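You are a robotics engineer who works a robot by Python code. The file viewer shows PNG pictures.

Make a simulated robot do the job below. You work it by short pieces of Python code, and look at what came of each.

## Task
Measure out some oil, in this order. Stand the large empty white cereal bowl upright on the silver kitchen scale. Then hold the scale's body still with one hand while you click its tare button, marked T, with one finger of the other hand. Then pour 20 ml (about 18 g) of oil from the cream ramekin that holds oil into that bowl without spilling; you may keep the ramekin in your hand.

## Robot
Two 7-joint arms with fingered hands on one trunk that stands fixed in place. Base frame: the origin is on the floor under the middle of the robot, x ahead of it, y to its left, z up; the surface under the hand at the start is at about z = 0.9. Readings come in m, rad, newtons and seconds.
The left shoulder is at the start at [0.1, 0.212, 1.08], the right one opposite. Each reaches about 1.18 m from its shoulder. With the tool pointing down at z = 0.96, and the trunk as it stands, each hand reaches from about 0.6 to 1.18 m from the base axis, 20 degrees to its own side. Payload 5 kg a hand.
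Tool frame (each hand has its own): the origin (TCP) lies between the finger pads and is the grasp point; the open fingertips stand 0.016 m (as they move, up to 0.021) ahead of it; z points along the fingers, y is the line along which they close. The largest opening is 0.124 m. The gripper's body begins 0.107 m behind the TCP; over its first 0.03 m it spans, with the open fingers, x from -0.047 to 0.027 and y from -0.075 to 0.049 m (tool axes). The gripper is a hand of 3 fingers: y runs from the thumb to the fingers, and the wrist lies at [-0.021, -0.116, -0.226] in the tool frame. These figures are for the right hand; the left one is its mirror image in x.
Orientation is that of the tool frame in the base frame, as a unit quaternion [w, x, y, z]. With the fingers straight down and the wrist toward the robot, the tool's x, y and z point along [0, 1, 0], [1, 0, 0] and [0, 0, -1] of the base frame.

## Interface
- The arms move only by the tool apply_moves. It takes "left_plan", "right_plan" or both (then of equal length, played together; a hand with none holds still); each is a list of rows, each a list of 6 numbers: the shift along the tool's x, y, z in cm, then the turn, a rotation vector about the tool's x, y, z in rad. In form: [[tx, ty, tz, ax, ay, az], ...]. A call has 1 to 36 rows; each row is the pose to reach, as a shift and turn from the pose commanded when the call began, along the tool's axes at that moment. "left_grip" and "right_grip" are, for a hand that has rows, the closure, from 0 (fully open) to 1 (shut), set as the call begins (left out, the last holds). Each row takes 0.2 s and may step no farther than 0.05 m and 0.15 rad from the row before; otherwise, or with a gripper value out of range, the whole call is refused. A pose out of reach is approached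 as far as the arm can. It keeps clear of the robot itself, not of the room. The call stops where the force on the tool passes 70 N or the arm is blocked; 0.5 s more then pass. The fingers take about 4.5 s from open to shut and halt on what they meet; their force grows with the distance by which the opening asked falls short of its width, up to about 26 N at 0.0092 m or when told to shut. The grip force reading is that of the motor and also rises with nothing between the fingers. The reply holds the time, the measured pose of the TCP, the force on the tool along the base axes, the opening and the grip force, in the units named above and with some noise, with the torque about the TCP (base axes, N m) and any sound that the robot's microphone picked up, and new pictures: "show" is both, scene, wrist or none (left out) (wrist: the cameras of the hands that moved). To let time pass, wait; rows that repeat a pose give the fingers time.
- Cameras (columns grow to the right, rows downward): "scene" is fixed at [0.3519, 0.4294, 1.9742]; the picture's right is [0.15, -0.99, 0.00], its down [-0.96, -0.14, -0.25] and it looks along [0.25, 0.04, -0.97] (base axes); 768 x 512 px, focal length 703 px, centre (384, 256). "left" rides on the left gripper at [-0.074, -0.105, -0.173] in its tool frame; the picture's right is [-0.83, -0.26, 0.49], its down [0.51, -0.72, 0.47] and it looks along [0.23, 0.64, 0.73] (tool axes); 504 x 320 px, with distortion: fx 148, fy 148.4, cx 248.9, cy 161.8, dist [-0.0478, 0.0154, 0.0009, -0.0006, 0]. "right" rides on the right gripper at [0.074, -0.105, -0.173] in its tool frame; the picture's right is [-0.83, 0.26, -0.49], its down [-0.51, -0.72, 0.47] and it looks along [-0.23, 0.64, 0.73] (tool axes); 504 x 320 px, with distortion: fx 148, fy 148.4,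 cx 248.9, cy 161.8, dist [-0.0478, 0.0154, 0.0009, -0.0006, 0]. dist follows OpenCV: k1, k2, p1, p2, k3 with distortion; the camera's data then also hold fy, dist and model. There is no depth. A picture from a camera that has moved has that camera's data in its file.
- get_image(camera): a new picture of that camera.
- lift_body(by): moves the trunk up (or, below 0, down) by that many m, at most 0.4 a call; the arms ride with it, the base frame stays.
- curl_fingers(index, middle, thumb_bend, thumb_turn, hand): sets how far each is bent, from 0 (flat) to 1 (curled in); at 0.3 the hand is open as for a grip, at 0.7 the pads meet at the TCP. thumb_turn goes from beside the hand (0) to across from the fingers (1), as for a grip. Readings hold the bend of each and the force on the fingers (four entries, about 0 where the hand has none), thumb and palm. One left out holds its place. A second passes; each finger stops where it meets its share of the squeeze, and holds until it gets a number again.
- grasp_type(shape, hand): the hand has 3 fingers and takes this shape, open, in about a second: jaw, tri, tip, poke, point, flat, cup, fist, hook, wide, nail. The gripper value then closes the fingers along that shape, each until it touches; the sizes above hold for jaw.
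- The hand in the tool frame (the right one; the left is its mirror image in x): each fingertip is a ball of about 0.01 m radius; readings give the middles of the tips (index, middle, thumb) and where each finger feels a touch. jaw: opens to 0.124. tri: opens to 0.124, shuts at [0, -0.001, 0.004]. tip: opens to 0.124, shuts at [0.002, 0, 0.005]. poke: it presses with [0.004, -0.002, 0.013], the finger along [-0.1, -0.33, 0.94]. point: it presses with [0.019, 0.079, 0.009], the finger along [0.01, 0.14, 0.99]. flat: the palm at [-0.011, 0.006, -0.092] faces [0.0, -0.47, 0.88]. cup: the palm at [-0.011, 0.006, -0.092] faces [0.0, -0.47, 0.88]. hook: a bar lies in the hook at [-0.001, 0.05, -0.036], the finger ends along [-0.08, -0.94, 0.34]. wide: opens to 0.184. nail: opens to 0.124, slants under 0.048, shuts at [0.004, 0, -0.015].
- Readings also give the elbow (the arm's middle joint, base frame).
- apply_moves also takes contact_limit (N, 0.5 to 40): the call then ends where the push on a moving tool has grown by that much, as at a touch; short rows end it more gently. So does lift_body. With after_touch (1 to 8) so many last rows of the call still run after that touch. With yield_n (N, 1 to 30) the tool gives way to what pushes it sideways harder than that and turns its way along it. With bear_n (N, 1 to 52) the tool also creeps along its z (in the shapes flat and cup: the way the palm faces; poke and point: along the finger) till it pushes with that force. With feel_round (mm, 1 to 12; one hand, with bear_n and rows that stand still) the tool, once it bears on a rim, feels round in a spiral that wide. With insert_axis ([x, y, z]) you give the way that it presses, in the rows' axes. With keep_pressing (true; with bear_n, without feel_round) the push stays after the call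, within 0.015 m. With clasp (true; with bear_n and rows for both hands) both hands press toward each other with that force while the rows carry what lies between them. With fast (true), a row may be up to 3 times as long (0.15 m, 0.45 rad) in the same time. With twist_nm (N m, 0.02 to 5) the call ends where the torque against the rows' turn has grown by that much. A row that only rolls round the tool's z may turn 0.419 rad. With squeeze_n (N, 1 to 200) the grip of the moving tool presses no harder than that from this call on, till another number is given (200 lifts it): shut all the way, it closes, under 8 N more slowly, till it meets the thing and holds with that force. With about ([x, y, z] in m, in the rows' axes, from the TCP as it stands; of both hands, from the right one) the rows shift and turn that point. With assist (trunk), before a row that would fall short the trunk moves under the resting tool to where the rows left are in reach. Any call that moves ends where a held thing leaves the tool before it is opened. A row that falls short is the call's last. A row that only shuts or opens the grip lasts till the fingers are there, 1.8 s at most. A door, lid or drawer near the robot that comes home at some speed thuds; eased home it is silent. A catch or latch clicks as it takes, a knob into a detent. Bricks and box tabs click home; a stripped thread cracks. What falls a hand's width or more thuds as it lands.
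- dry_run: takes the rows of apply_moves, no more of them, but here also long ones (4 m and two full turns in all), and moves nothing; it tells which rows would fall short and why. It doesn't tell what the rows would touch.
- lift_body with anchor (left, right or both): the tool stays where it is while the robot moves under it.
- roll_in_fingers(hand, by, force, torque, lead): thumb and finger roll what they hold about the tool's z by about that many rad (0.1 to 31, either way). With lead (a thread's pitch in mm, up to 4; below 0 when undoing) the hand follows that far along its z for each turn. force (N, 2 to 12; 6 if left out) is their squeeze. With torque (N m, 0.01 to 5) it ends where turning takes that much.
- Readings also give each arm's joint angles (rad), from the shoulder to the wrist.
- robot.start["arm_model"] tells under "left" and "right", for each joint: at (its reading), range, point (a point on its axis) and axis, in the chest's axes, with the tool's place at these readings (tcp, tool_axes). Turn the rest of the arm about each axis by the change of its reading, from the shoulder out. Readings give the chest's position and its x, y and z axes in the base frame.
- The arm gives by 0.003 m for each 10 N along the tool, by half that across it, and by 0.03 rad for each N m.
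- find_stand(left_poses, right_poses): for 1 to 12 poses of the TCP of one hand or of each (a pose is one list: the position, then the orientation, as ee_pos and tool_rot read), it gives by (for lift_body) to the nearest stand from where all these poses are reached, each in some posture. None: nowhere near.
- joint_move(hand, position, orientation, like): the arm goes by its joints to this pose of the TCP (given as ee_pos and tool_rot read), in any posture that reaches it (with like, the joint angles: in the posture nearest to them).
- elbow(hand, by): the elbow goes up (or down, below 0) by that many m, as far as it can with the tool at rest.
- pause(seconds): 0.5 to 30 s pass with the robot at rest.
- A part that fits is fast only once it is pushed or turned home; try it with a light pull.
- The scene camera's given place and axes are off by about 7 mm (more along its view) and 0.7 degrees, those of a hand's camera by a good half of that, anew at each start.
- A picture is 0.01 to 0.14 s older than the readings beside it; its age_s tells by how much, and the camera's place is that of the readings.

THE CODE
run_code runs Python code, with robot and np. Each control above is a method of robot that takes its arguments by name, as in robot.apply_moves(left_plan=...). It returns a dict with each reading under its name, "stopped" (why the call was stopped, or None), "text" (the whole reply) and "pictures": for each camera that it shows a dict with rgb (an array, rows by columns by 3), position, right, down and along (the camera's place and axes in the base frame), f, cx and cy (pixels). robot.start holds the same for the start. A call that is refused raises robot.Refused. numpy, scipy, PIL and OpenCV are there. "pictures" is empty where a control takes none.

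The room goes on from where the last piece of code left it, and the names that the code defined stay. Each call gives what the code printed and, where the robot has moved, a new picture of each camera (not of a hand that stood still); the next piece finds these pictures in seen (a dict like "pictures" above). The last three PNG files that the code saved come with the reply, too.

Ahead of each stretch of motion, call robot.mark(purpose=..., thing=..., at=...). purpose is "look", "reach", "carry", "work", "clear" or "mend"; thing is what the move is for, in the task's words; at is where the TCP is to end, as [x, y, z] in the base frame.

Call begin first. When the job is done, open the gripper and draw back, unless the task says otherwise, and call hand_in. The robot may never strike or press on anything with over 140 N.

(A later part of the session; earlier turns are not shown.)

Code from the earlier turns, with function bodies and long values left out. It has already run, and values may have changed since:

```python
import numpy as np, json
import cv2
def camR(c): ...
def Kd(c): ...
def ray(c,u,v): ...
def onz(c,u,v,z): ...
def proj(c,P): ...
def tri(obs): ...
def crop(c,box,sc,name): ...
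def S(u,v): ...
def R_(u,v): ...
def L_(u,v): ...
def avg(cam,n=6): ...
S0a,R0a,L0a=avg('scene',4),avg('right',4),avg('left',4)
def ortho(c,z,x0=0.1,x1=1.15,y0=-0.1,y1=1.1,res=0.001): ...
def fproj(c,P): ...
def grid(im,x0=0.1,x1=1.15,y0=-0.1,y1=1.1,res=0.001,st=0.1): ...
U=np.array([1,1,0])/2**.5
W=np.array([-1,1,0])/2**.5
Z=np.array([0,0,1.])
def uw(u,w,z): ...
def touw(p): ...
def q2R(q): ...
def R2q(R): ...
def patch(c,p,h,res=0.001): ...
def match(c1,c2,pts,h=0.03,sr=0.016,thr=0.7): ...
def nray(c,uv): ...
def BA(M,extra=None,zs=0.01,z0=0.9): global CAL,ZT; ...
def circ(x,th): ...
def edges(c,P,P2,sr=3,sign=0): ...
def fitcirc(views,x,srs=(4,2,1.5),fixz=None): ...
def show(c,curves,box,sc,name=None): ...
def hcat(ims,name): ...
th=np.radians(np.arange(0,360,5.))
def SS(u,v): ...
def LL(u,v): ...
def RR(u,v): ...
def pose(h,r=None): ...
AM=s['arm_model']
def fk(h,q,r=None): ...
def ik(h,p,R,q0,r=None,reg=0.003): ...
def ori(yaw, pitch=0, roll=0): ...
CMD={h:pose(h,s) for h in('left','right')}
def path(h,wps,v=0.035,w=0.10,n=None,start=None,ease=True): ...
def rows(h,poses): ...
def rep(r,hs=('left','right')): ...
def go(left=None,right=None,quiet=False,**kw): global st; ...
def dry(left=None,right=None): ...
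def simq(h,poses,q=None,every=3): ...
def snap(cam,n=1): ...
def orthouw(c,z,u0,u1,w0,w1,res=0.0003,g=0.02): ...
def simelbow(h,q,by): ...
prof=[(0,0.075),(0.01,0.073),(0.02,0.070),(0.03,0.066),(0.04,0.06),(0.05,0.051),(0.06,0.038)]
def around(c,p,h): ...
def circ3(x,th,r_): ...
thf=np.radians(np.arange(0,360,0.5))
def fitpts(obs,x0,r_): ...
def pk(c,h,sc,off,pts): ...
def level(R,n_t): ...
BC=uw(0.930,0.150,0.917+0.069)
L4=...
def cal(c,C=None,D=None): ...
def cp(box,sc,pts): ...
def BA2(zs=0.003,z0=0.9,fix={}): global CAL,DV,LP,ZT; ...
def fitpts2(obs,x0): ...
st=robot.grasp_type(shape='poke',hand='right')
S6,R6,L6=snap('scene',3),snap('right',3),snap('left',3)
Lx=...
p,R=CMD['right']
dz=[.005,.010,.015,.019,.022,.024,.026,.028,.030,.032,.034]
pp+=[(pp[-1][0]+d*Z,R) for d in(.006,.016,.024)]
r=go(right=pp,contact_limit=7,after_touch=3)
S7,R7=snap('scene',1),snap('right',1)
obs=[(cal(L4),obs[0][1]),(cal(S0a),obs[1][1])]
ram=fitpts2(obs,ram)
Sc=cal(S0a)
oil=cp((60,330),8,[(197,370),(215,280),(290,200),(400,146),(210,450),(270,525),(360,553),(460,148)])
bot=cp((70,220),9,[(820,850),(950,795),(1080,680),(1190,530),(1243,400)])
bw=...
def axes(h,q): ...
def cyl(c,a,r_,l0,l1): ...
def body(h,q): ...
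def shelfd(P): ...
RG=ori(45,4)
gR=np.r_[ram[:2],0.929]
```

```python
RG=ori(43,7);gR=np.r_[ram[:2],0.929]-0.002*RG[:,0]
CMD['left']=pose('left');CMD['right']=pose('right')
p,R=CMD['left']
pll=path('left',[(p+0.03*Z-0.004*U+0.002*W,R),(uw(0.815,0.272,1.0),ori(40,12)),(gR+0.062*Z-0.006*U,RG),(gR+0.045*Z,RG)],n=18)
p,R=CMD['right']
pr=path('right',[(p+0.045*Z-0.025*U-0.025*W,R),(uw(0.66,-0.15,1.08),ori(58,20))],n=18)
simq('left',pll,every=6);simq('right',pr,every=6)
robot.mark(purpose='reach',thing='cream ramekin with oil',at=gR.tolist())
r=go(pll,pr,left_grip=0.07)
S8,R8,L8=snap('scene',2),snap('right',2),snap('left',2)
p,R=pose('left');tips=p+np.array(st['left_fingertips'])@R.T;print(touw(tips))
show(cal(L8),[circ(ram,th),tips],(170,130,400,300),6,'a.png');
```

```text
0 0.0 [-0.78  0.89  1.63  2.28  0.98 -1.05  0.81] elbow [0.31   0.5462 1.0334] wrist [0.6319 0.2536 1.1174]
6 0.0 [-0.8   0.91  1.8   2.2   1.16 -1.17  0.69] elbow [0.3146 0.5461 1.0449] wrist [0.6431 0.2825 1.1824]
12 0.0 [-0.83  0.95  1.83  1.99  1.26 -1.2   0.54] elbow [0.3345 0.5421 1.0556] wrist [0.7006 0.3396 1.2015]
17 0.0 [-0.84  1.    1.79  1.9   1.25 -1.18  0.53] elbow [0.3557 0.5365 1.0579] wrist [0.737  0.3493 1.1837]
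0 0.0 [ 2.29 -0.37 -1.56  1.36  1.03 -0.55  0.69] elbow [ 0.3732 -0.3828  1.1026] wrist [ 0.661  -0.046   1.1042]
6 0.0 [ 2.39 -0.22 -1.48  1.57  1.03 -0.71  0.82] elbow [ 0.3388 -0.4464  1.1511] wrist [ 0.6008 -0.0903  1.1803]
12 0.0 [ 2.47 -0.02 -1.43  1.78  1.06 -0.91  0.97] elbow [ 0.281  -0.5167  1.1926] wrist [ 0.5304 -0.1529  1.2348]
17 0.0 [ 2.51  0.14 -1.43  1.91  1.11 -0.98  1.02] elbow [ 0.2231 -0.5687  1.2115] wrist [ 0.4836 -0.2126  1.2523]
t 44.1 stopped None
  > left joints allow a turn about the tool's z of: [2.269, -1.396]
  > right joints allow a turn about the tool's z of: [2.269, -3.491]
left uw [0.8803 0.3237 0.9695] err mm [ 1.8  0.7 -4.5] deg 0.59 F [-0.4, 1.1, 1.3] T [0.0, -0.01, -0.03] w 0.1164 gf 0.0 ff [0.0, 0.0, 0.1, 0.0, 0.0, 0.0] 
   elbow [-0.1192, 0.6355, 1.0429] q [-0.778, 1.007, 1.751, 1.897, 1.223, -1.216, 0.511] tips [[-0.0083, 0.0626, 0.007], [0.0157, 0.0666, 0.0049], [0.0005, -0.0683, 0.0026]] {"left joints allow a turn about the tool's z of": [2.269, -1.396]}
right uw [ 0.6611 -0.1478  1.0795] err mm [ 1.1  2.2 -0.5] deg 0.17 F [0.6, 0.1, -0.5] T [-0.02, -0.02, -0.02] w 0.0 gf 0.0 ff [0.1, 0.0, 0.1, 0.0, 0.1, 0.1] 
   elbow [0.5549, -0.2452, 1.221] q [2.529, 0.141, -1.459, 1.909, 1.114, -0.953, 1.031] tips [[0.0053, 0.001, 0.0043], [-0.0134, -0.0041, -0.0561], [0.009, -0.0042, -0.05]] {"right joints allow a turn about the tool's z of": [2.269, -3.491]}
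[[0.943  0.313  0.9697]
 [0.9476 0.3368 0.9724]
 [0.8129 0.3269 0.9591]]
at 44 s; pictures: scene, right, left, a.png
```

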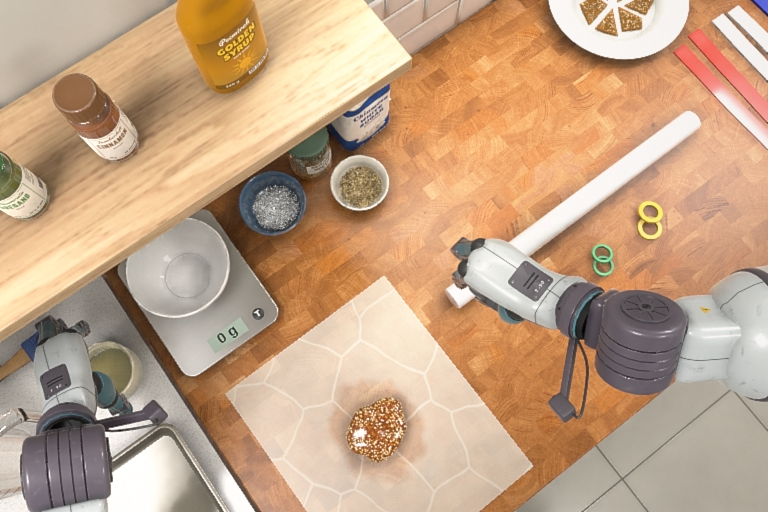

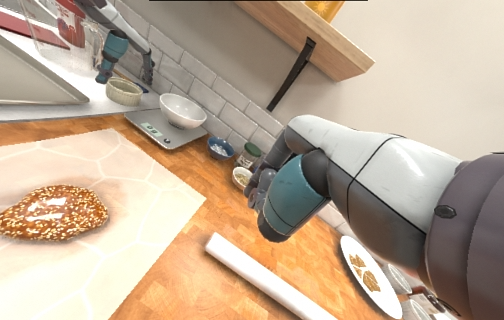

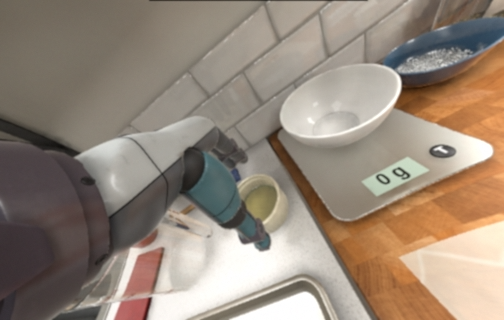

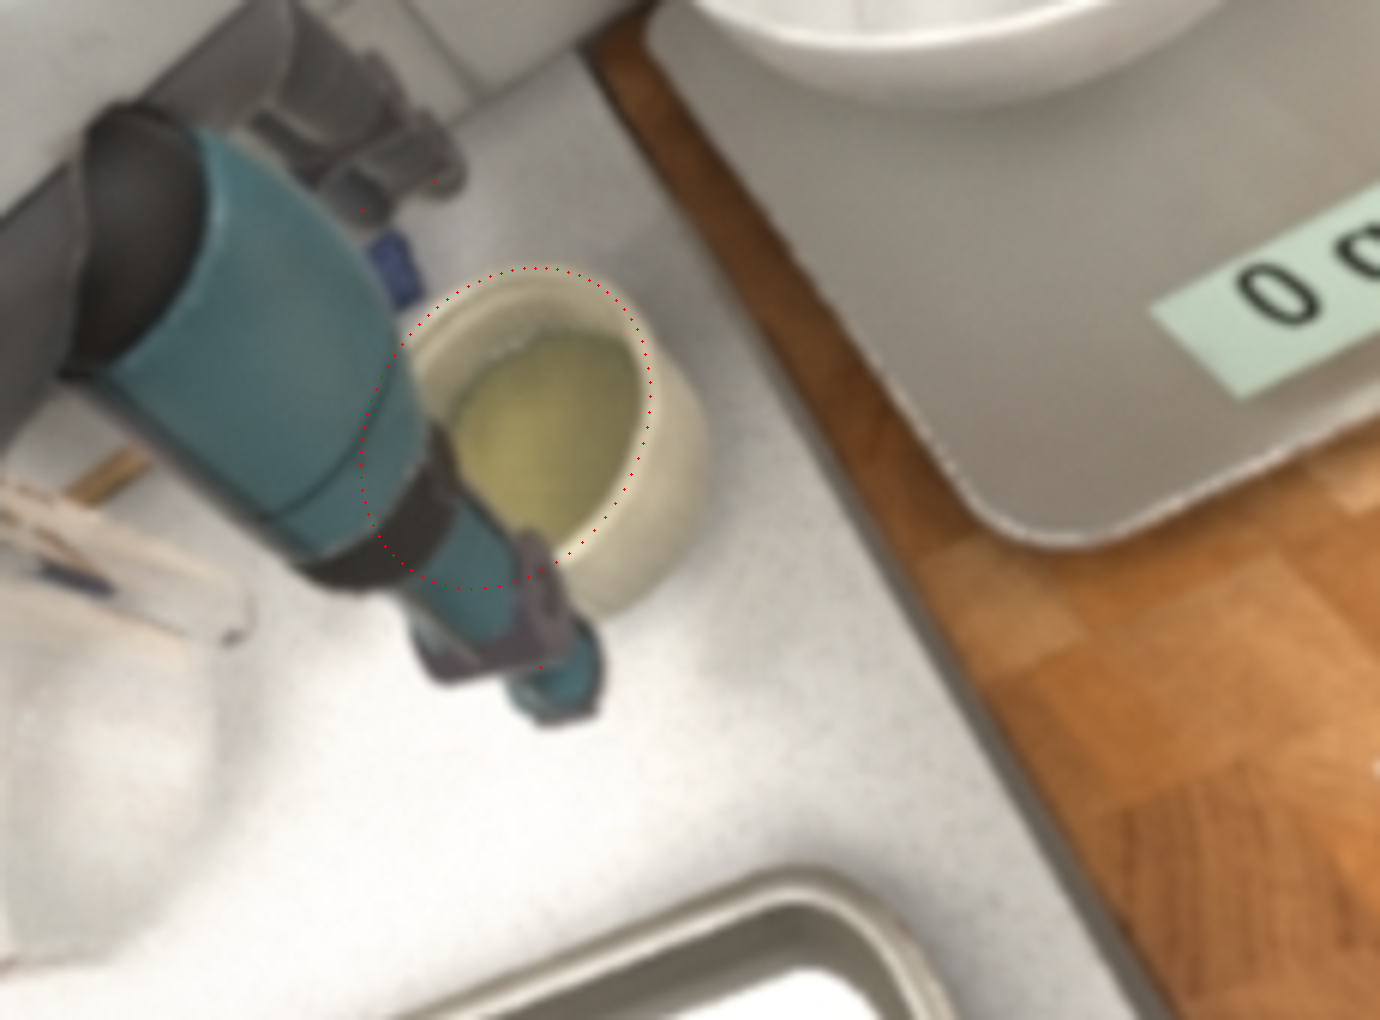

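```python
CMD['left']=pose('left')
RG=ori(43,5);gR=np.r_[ram[:2],0.9325]-0.002*RG[:,0]+0.0005*U
robot.mark(purpose='reach',thing='cream ramekin with oil',at=gR.tolist())
r=go(path('left',[(gR,RG)],v=0.012),left_grip=0.13,squeeze_n=14)
if not r['stopped'] and np.linalg.norm(r['left_force'])<3:
    r=go([(gR,RG)],left_grip=1.0,squeeze_n=14)
L9=snap('left',2);R9=snap('right',2)
p,R=pose('left');tips=p+np.array(st['left_fingertips'])@R.T;print(touw(tips))
hcat([show(cal(L9),[circ(ram,th),tips],(200,130,320,270),6),show(cal(R9),[tips],(85,40,175,125),9)],'a.png')
```

```text
t 45.6 stopped None
  > left joints allow a turn about the tool's z of: [2.269, -1.571]
left uw [0.879  0.3215 0.9314] err mm [-0.  -1.5 -1.1] deg 0.36 F [-0.1, 0.3, 0.0] T [0.01, 0.03, 0.01] w 0.1084 gf 0.0 ff [0.1, 0.1, 0.0, 0.1, 0.0, 0.0] 
   elbow [-0.1272, 0.6305, 1.0385] q [-0.768, 0.997, 1.674, 1.902, 1.211, -1.178, 0.536] tips [[-0.0081, 0.0629, 0.0049], [0.0148, 0.0639, 0.0046], [0.0007, -0.065, 0.0031]] {"left joints allow a turn about the tool's z of": [2.269, -1.571]}
t 47.5 stopped None
  > left joints allow a turn about the tool's z of: [2.269, -1.571]
left uw [0.879  0.3214 0.9317] err mm [-0.  -1.7 -0.8] deg 0.36 F [0.3, 0.9, 0.3] T [0.03, 0.02, 0.04] w 0.0803 gf 14.2 ff [7.7, 4.5, 0.0, 0.0, 12.2, 0.0] 
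   elbow [-0.1264, 0.6317, 1.0379] q [-0.768, 0.997, 1.674, 1.902, 1.211, -1.178, 0.538] tips [[-0.008, 0.0459, 0.005], [0.0148, 0.0485, 0.0044], [0.0001, -0.0533, 0.0039]] {'left_mean force': [0.11, -0.1, -0.06], 'left_touch': [[-0.0069, 0.0401, 0.0041], [0.0136, 0.0407, 0.004], [0.0006, -0.0452, 0.0044]], "left joints allow a turn about the tool's z of": [2.269, -1.571]}
[[0.9249 0.312  0.9307]
 [0.9281 0.3347 0.9315]
 [0.8263 0.323  0.9232]]
at 48 s; pictures: scene, left, a.png
```

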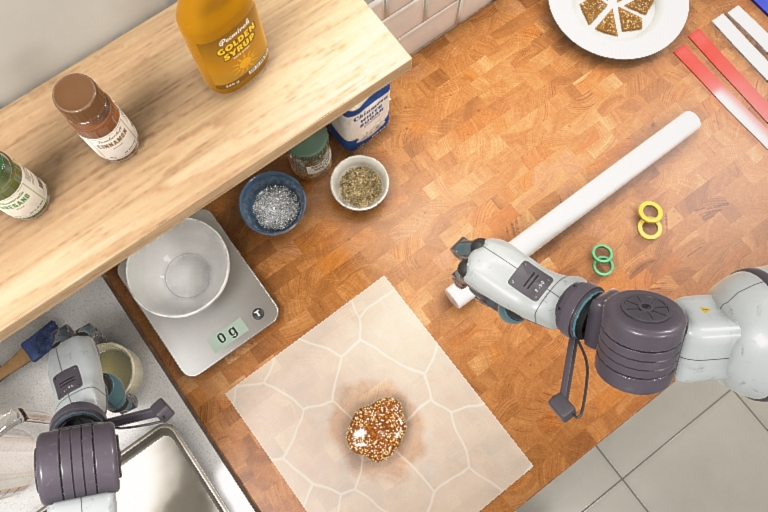

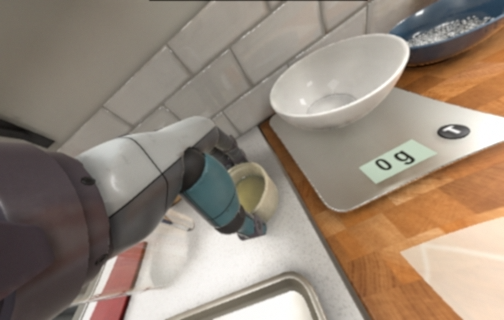

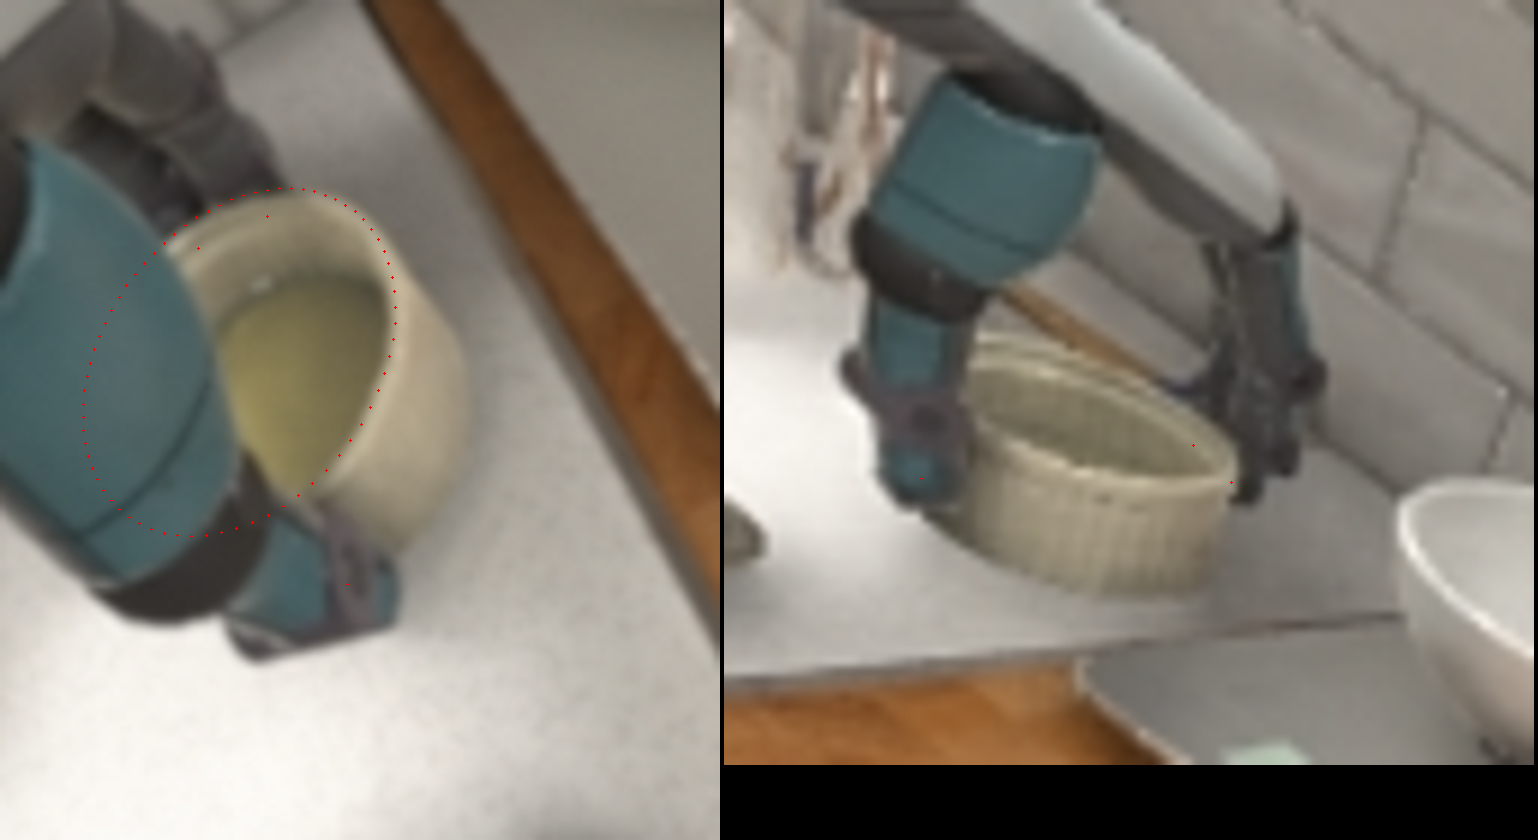

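```python
CMD['left']=pose('left');pG,RG_=CMD['left']
rc=ram[:3]-0.0025*U
T=lambda P:(P-pG)@RG_
rim_t=T(circ([*rc,0.045],th))
held=np.r_[rim_t,np.concatenate([T(circ([rc[0],rc[1],0.901,r_],th)) for r_ in(0.01,0.02,0.03,0.041)]),T(circ([rc[0],rc[1],0.925,0.043],th))]
tt=np.array(st['left_fingertips'])+[0,0,0.005]
bowlP=np.concatenate([circ([bw[0],bw[1],0.989-d,r_],thf[::4]) for d,r_ in prof])
from scipy.spatial import cKDTree
KD=cKDTree(bowlP)
def chk(poses,every=1):
    q=np.array(st['left_joint angles'])
    for i,(p,R) in enumerate(poses):
        q,e=ik('left',p,R,q);J=fk('left',q)[2];rim=p+rim_t@R.T;lip=rim[rim[:,2].argmin()]
        if i%every==0 or i==len(poses)-1: print(i,round(e,4),'tilt %.1f'%np.degrees(np.arccos(min(1,(R@RG_.T@Z)[2]))),'lip',touw(lip),'bowl %.3f tips %.3f shelf %.3f'%(KD.query(p+held@R.T)[0].min(),KD.query(p+tt@R.T)[0].min()-0.011,shelfd(body('left',q))),'elb',touw(J[3]),np.round(q[[0,1,5]],2))
YR=35
PP=uw(0.926,0.188,1.030)
wp=[(uw(0.879,0.312,1.015),ori(43,5,0)),(uw(0.897,0.262,1.045),ori(39,6,9)),(PP+0.006*Z,ori(YR,5,27))]
car=path('left',wp,v=0.016,w=0.05)
chk(car+[(PP,ori(YR,5,a)) for a in(33,40,46,52)])
Lc=cal(L9)
def camat(p,R):
    c=dict(Lc);c['position']=p+R@T(Lc['position']);c['right'],c['down'],c['along']=(R@RG_.T@camR(Lc)).T;return c
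im=L9['rgb'].copy()
for a,col in((27,(255,0,0)),(40,(0,0,255)),(50,(255,0,255))):
    uv=fproj(camat(PP,ori(YR,5,a)),np.array([LP[k] for k in('d1','d2','d3','d4')]));cv2.polylines(im,[uv.round().astype(np.int32)],True,col,1)
crop(im,(150,100,504,320),3,'a.png')
```

```text
0 0.0 tilt 0.0 lip [0.8683 0.2807 0.9542] bowl 0.066 tips 0.085 shelf 0.125 elb [0.3605 0.5344 1.0361] [-0.76  1.   -1.19]
1 0.0 tilt 0.0 lip [0.8683 0.2804 0.9668] bowl 0.062 tips 0.081 shelf 0.115 elb [0.3637 0.5335 1.0378] [-0.76  1.01 -1.22]
2 0.0 tilt 0.1 lip [0.8682 0.2793 0.9844] bowl 0.058 tips 0.075 shelf 0.101 elb [0.3689 0.5321 1.0403] [-0.76  1.02 -1.25]
3 0.0 tilt 0.1 lip [0.8682 0.2776 1.0004] bowl 0.058 tips 0.071 shelf 0.089 elb [0.3744 0.5304 1.0427] [-0.76  1.03 -1.28]
4 0.0 tilt 0.2 lip [0.8681 0.2754 1.0144] bowl 0.056 tips 0.068 shelf 0.079 elb [0.3799 0.5287 1.0449] [-0.77  1.05 -1.31]
5 0.0 tilt 0.2 lip [0.8681 0.2726 1.0264] bowl 0.056 tips 0.067 shelf 0.071 elb [0.3855 0.5267 1.0461] [-0.76  1.06 -1.34]
6 0.0 tilt 1.6 lip [0.8683 0.2677 1.0358] bowl 0.052 tips 0.064 shelf 0.065 elb [0.3924 0.5243 1.0493] [-0.77  1.08 -1.37]
7 0.0 tilt 3.9 lip [0.8714 0.2558 1.0444] bowl 0.042 tips 0.058 shelf 0.056 elb [0.4051 0.5195 1.0545] [-0.78  1.11 -1.39]
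8 0.0 tilt 6.2 lip [0.8764 0.2402 1.0512] bowl 0.031 tips 0.051 shelf 0.048 elb [0.4205 0.5129 1.0598] [-0.8   1.14 -1.42]
9 0.0 tilt 8.5 lip [0.8813 0.225  1.0542] bowl 0.023 tips 0.046 shelf 0.042 elb [0.4347 0.5063 1.0642] [-0.81  1.18 -1.44]
10 0.0 tilt 11.0 lip [0.8892 0.2117 1.0527] bowl 0.019 tips 0.041 shelf 0.038 elb [0.4464 0.5003 1.068 ] [-0.82  1.2  -1.46]
11 0.0 tilt 13.7 lip [0.8932 0.1998 1.0505] bowl 0.017 tips 0.038 shelf 0.036 elb [0.4585 0.4937 1.0715] [-0.84  1.23 -1.48]
12 0.0 tilt 16.4 lip [0.8972 0.1882 1.048 ] bowl 0.017 tips 0.037 shelf 0.033 elb [0.4706 0.4866 1.0746] [-0.86  1.26 -1.5 ]
13 0.0 tilt 19.1 lip [0.9012 0.177  1.045 ] bowl 0.017 tips 0.037 shelf 0.032 elb [0.4825 0.479  1.0771] [-0.87  1.29 -1.52]
14 0.0 tilt 21.8 lip [0.9051 0.1661 1.0413] bowl 0.017 tips 0.032 shelf 0.031 elb [0.4942 0.4712 1.0791] [-0.89  1.32 -1.54]
15 0.0 tilt 24.5 lip [0.9129 0.1549 1.0368] bowl 0.018 tips 0.028 shelf 0.032 elb [0.5054 0.4632 1.0806] [-0.9   1.35 -1.56]
16 0.0 tilt 26.3 lip [0.9154 0.1482 1.0332] bowl 0.019 tips 0.025 shelf 0.034 elb [0.5126 0.4577 1.0814] [-0.91  1.37 -1.58]
17 0.0 tilt 27.2 lip [0.9167 0.1448 1.0312] bowl 0.019 tips 0.024 shelf 0.035 elb [0.5162 0.455  1.0814] [-0.91  1.38 -1.58]
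18 0.0 tilt 33.2 lip [0.9168 0.1456 1.0206] bowl 0.014 tips 0.019 shelf 0.049 elb [0.5226 0.4499 1.0827] [-0.94  1.39 -1.62]
19 0.0 tilt 40.2 lip [0.9171 0.147  1.0154] bowl 0.014 tips 0.020 shelf 0.062 elb [0.5316 0.4424 1.0834] [-0.97  1.42 -1.67]
20 0.0 tilt 46.2 lip [0.9174 0.1487 1.0111] bowl 0.013 tips 0.021 shelf 0.076 elb [0.5389 0.4362 1.0836] [-0.99  1.44 -1.71]
21 0.0 tilt 52.2 lip [0.9178 0.1509 1.007 ] bowl 0.013 tips 0.022 shelf 0.092 elb [0.5456 0.4301 1.0832] [-1.01  1.45 -1.75]
at 48 s; pictures: a.png
```

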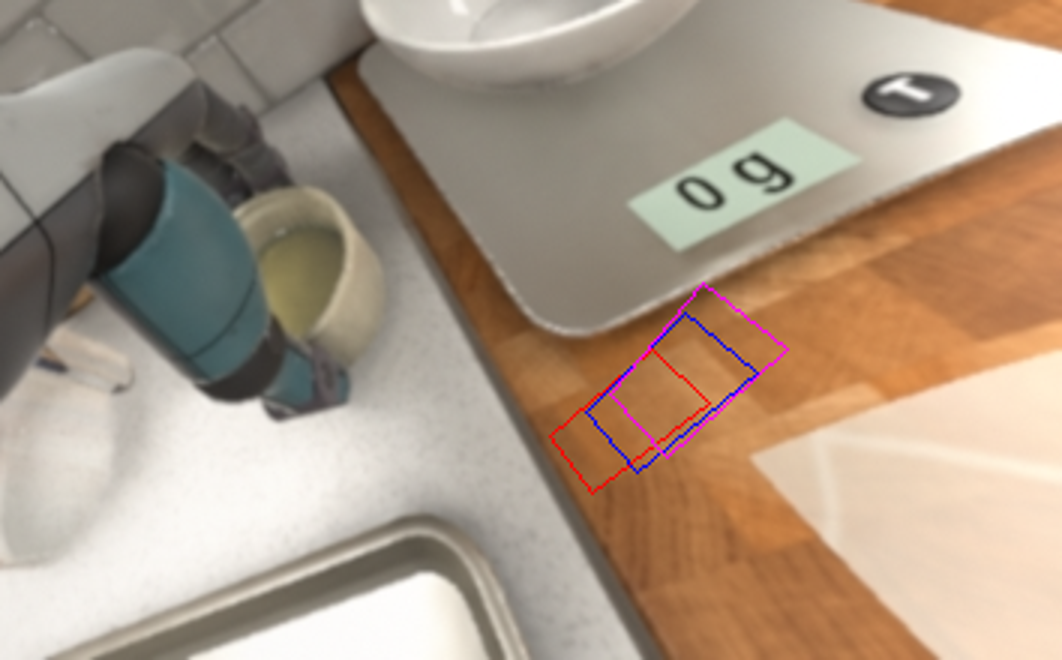

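```python
robot.mark(purpose='carry',thing='cream ramekin with oil',at=PP.tolist())
r=go(path('left',[(uw(0.879,0.308,1.022),ori(43,5,0))],v=0.015))
def look(name='a.png'):
    global Lx,Rx,Sx
    Lx,Rx,Sx=snap('left',2),snap('right',1),snap('scene',1)
    p,R=pose('left');rim=p+rim_t@R.T;lip=rim[rim[:,2].argmin()]
    print('t',st['t'],'tilt %.2f'%np.degrees(np.arccos(min(1,(R@RG_.T@Z)[2]))),'lip',touw(lip),'elbow',touw(st['left_elbow']),'shelf',shelfd(body('left',st['left_joint angles'])))
    hcat([show(cal(Lx),[rim[::3]],(210,130,430,290),5),show(cal(Rx),[],(135,45,235,155),6)],name)
look()
```

```text
t 49.8 stopped None
  > left joints allow a turn about the tool's z of: [1.92, -1.222]
left uw [0.8797 0.3092 1.0238] err mm [0.7 1.2 1.8] deg 0.43 F [0.2, -0.8, -1.1] T [-0.01, 0.0, -0.02] w 0.0803 gf 13.8 ff [7.8, 4.8, 0.1, 0.0, 12.9, 0.1] 
   elbow [-0.0947, 0.6478, 1.0559] q [-0.792, 1.073, 1.874, 1.866, 1.267, -1.356, 0.506] tips [[-0.008, 0.0459, 0.005], [0.0164, 0.0485, 0.0048], [0.0001, -0.0533, 0.0039]] {'left_touch': [[-0.0071, 0.0387, 0.0041], [0.0141, 0.0393, 0.0039], [0.0016, -0.045, 0.0045]], "left joints allow a turn about the tool's z of": [1.92, -1.222]}
t 49.8 tilt 0.60 lip [0.8844 0.2684 1.0393] elbow [0.3911 0.525  1.0559] shelf 0.0615716335237241
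at 50 s; pictures: scene, left, a.png
```

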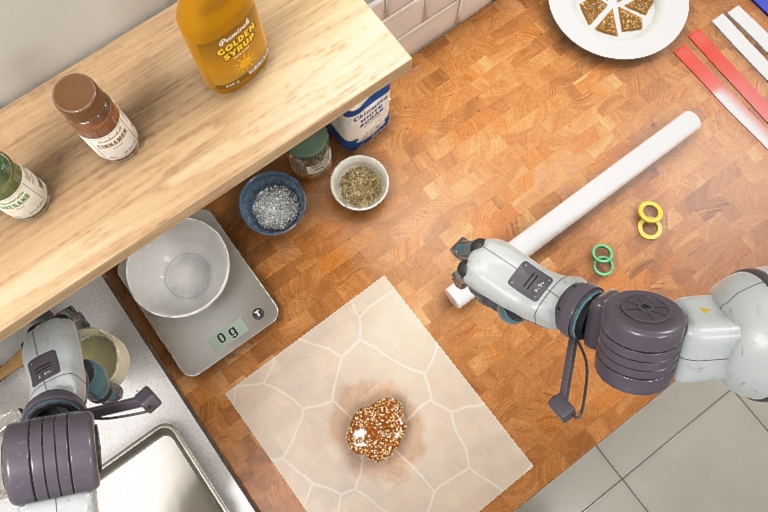

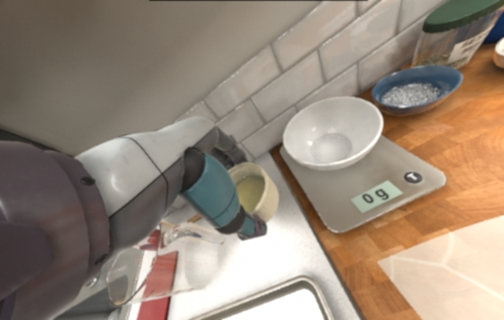

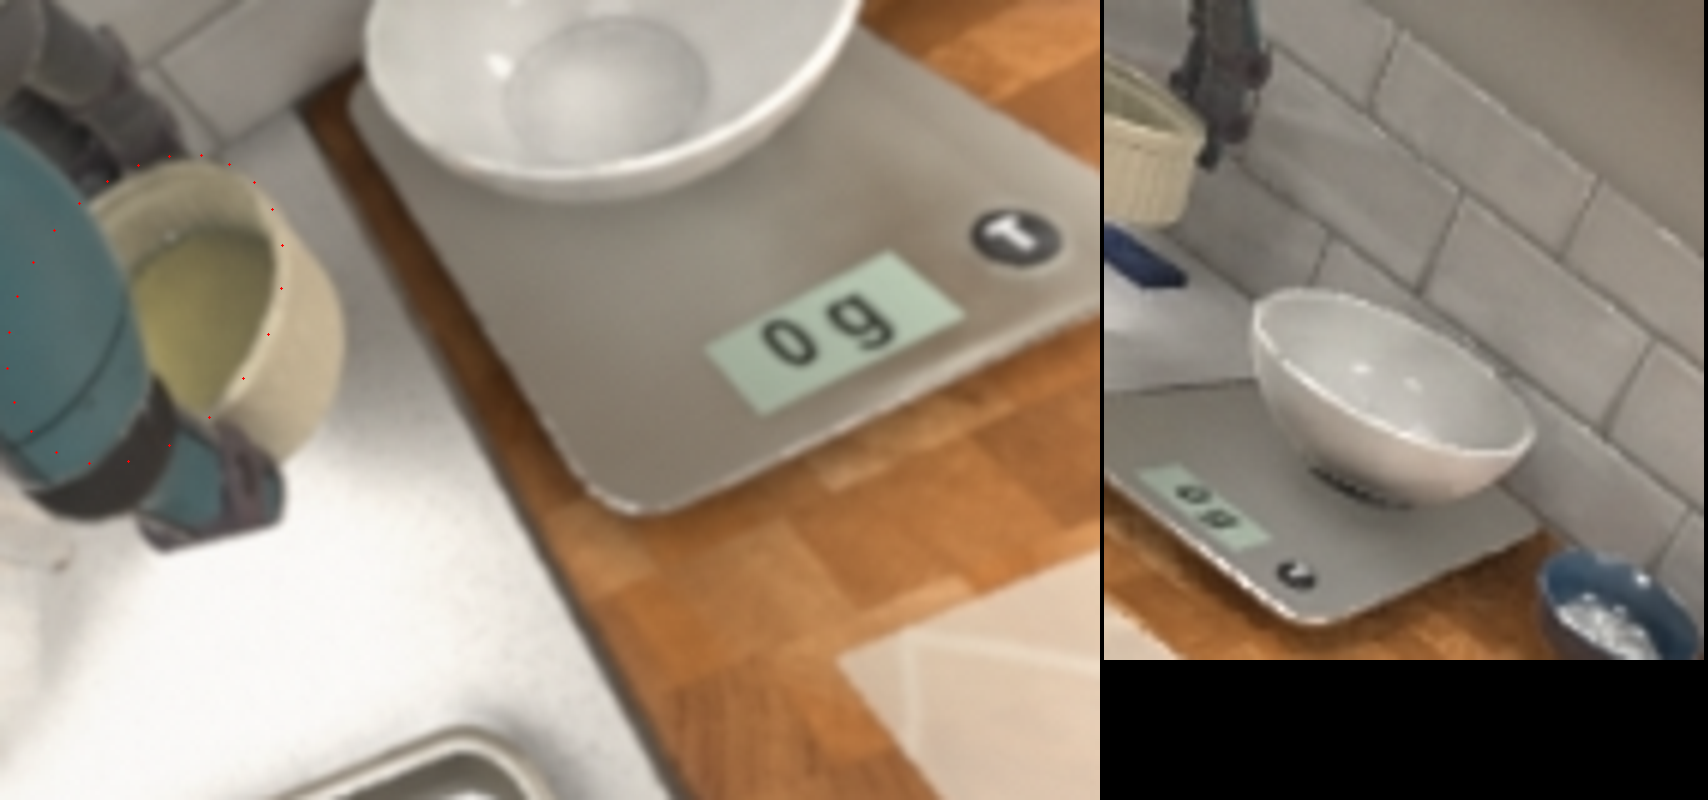

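```python
robot.mark(purpose='carry',thing='cream ramekin with oil',at=PP.tolist())
car=path('left',[(uw(0.897,0.260,1.044),ori(39,6,8)),(PP+0.006*Z,ori(YR,5,26))],v=0.014,w=0.042)
r=go(car);look()
```

```text
t 53.0 stopped None
  > left joints allow a turn about the tool's z of: [1.745, -0.698]
left uw [0.9263 0.1892 1.0351] err mm [ 0.3  1.2 -0.9] deg 0.21 F [-0.3, 0.0, -2.5] T [0.02, -0.03, 0.03] w 0.0803 gf 14.0 ff [7.9, 4.6, 0.0, 0.0, 12.9, 0.0] 
   elbow [0.0434, 0.6879, 1.0727] q [-0.789, 1.381, 1.831, 1.922, 0.909, -1.595, 0.449] tips [[-0.008, 0.0459, 0.005], [0.0164, 0.0485, 0.0048], [0.0001, -0.0533, 0.0039]] {'left_touch': [[-0.0071, 0.0402, 0.0041], [0.0137, 0.0398, 0.0037], [0.0015, -0.0456, 0.0035]], "left joints allow a turn about the tool's z of": [1.745, -0.698]}
t 53.0 tilt 26.07 lip [0.917  0.146  1.0312] elbow [0.5171 0.4557 1.0727] shelf 0.0325899288136376
at 53 s; pictures: scene, left, a.png
```

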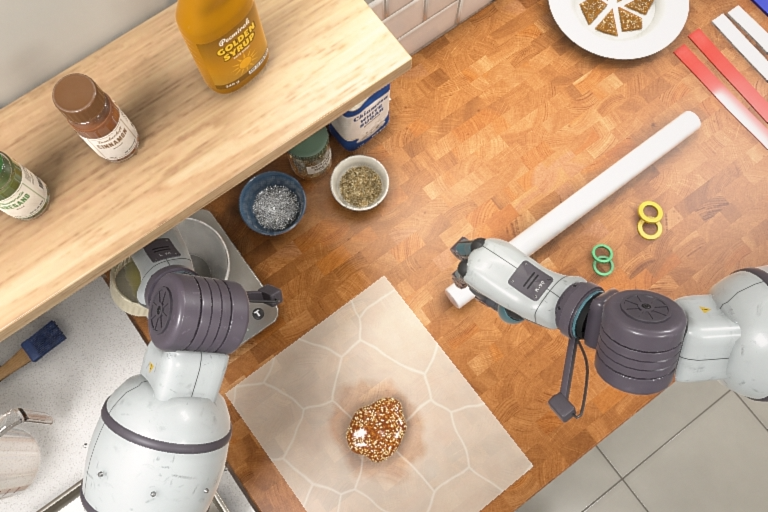

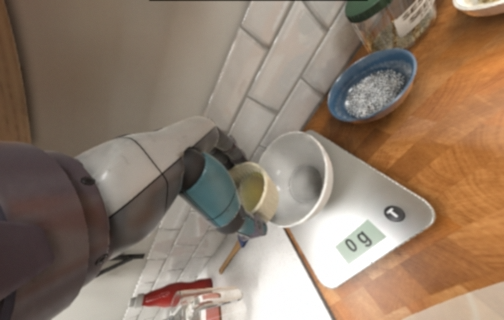

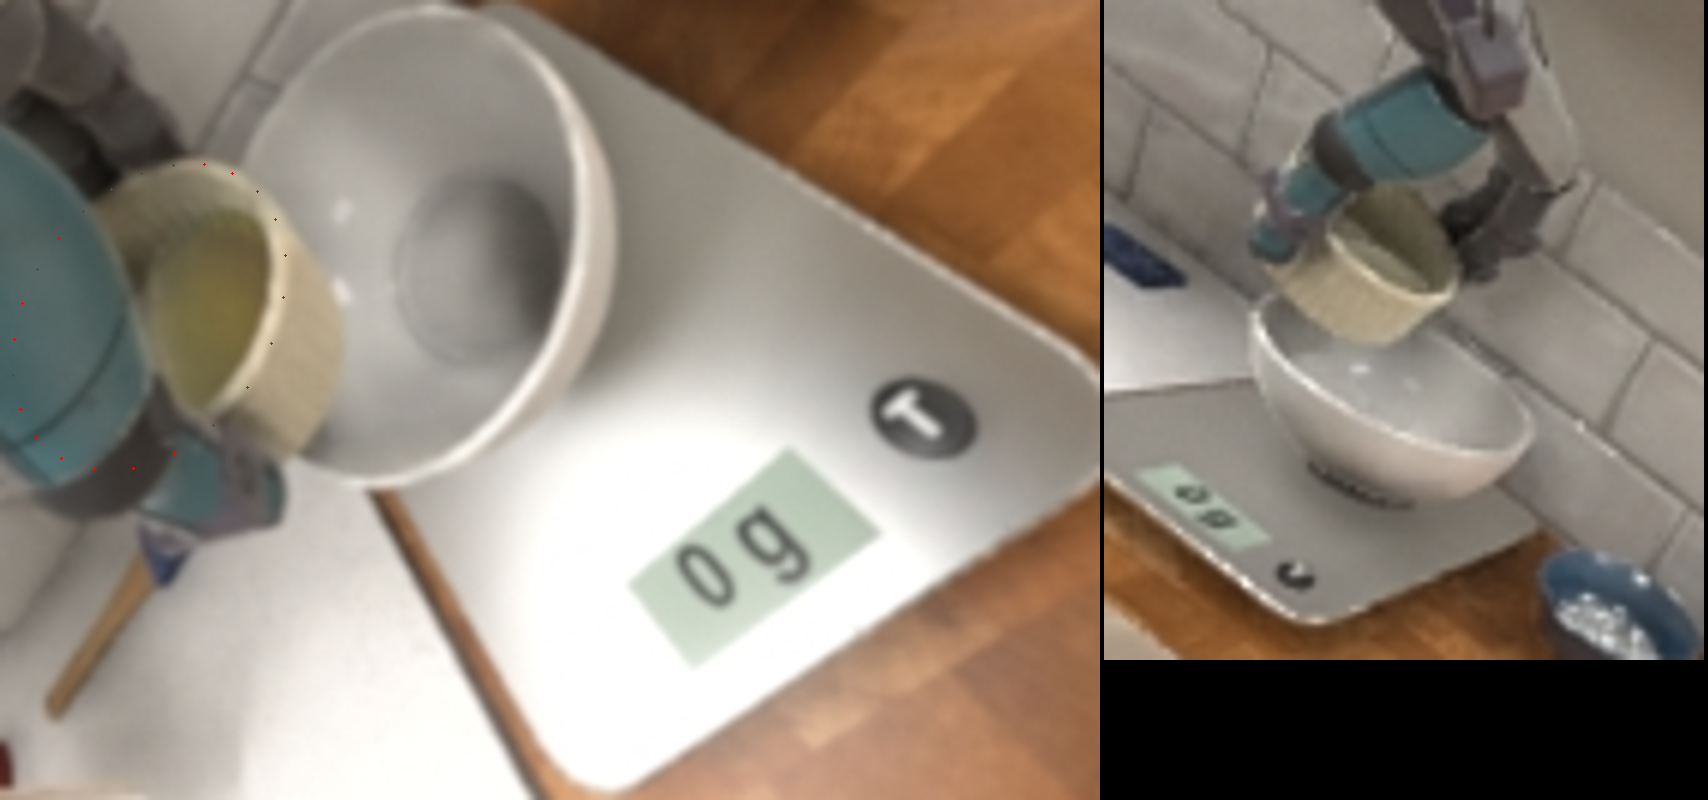

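```python
robot.mark(purpose='work',thing='pour oil from the cream ramekin into the bowl',at=PP.tolist())
ANG=26
def ppose(a): return (PP+0.006*Z*max(0,(36-a)/10),ori(YR,5,a))
def tilt(a,n,hold=0):
    global ANG
    r=go([ppose(x) for x in np.linspace(ANG,a,n+1)[1:]]+[ppose(a)]*hold,quiet=True);ANG=a
    print([l for l in r['text'].split('\n') if 'heard' in l],r['left_force'],r['left_finger forces'])
tilt(33,7);look()
```

```text
[] [-0.1, 0.7, -3.4] [8.0, 4.5, 0.0, 0.0, 12.8, 0.0]
t 55.0 tilt 33.24 lip [0.9166 0.1464 1.0236] elbow [0.5268 0.4473 1.0748] shelf 0.04716253288741781
at 55 s; pictures: scene, left, a.png
```

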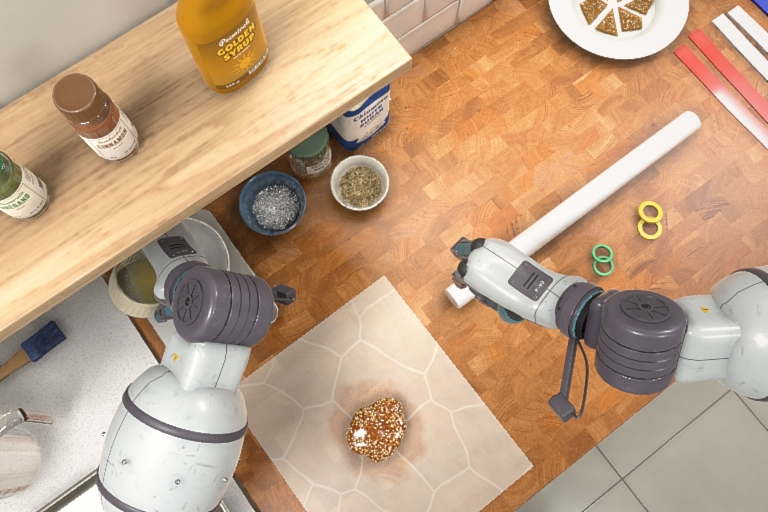

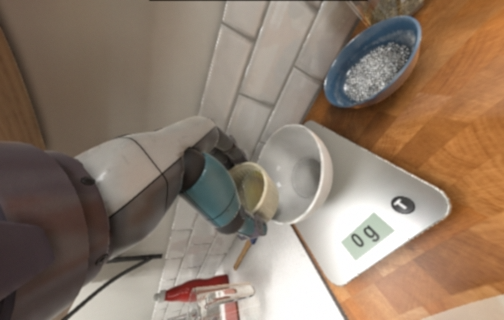

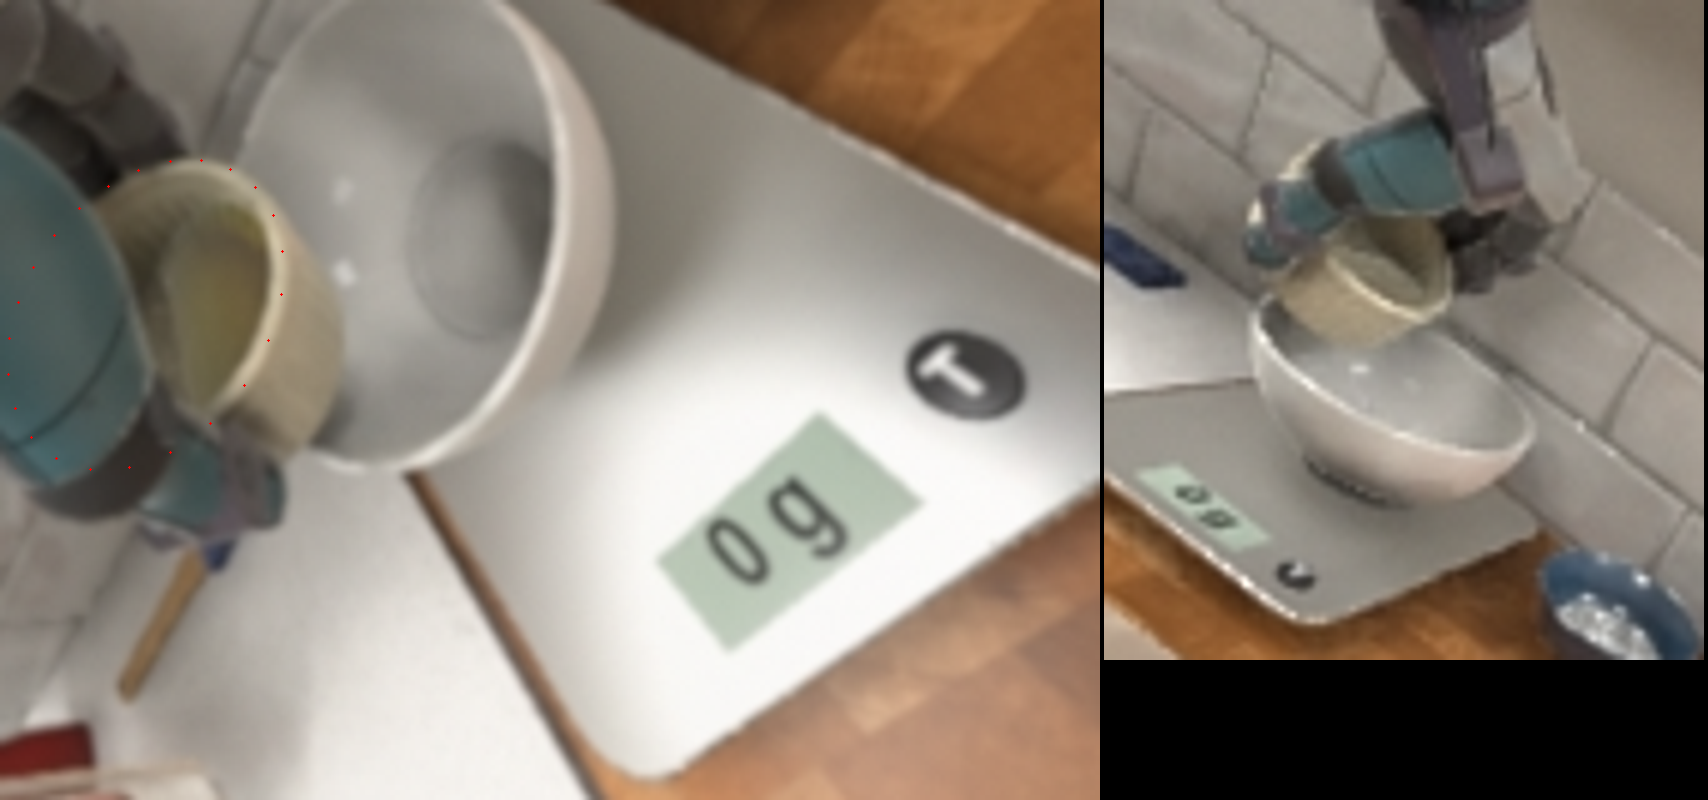

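```python
tilt(37,5);look()
```

```text
[] [0.5, -0.1, -2.2] [8.0, 4.5, 0.1, 0.0, 12.8, 0.1]
t 56.9 tilt 37.26 lip [0.9161 0.1478 1.0179] elbow [0.5306 0.4443 1.074 ] shelf 0.0560647541700933
at 57 s; pictures: scene, left, a.png
```

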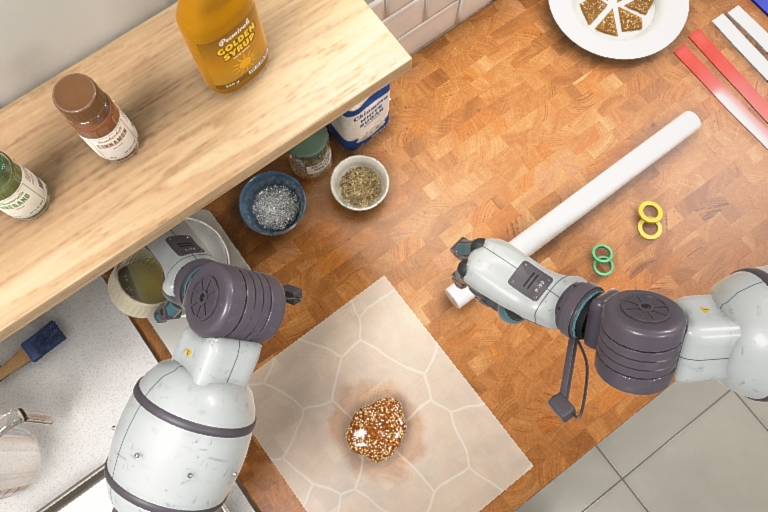

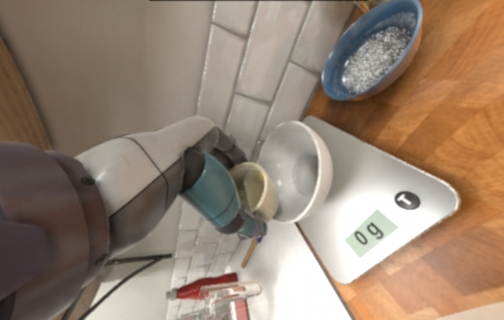

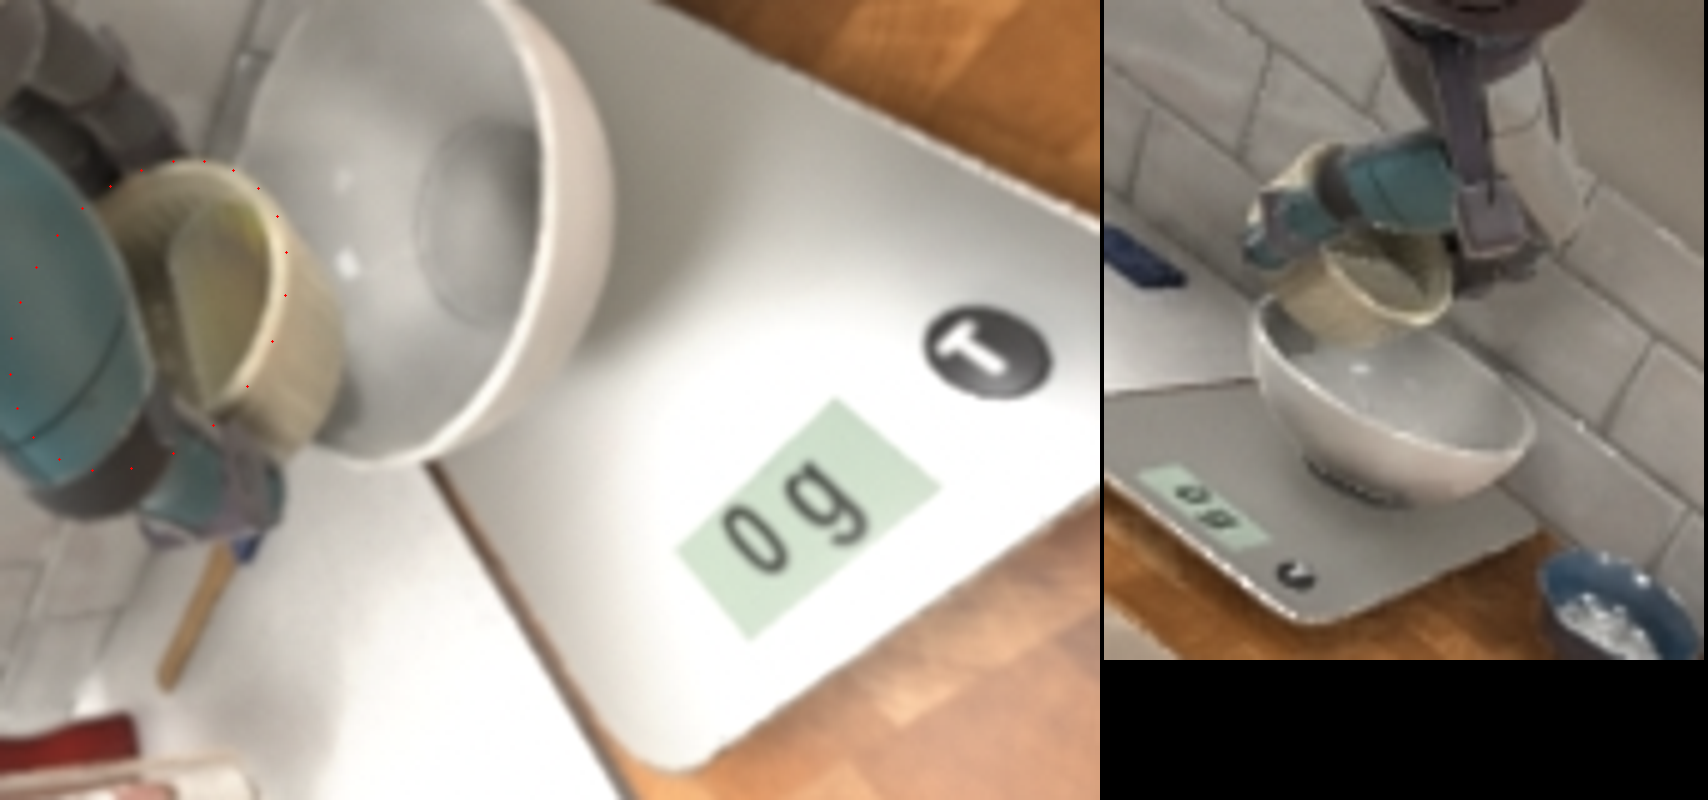

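```python
tilt(41,5);look()
```

```text
[] [-0.9, 1.5, -2.8] [9.0, 5.0, 0.0, 0.0, 13.5, 0.0]
t 58.7 tilt 41.40 lip [0.916  0.1482 1.0154] elbow [0.5366 0.4407 1.0732] shelf 0.06428393645536576
at 59 s; pictures: scene, left, a.png
```

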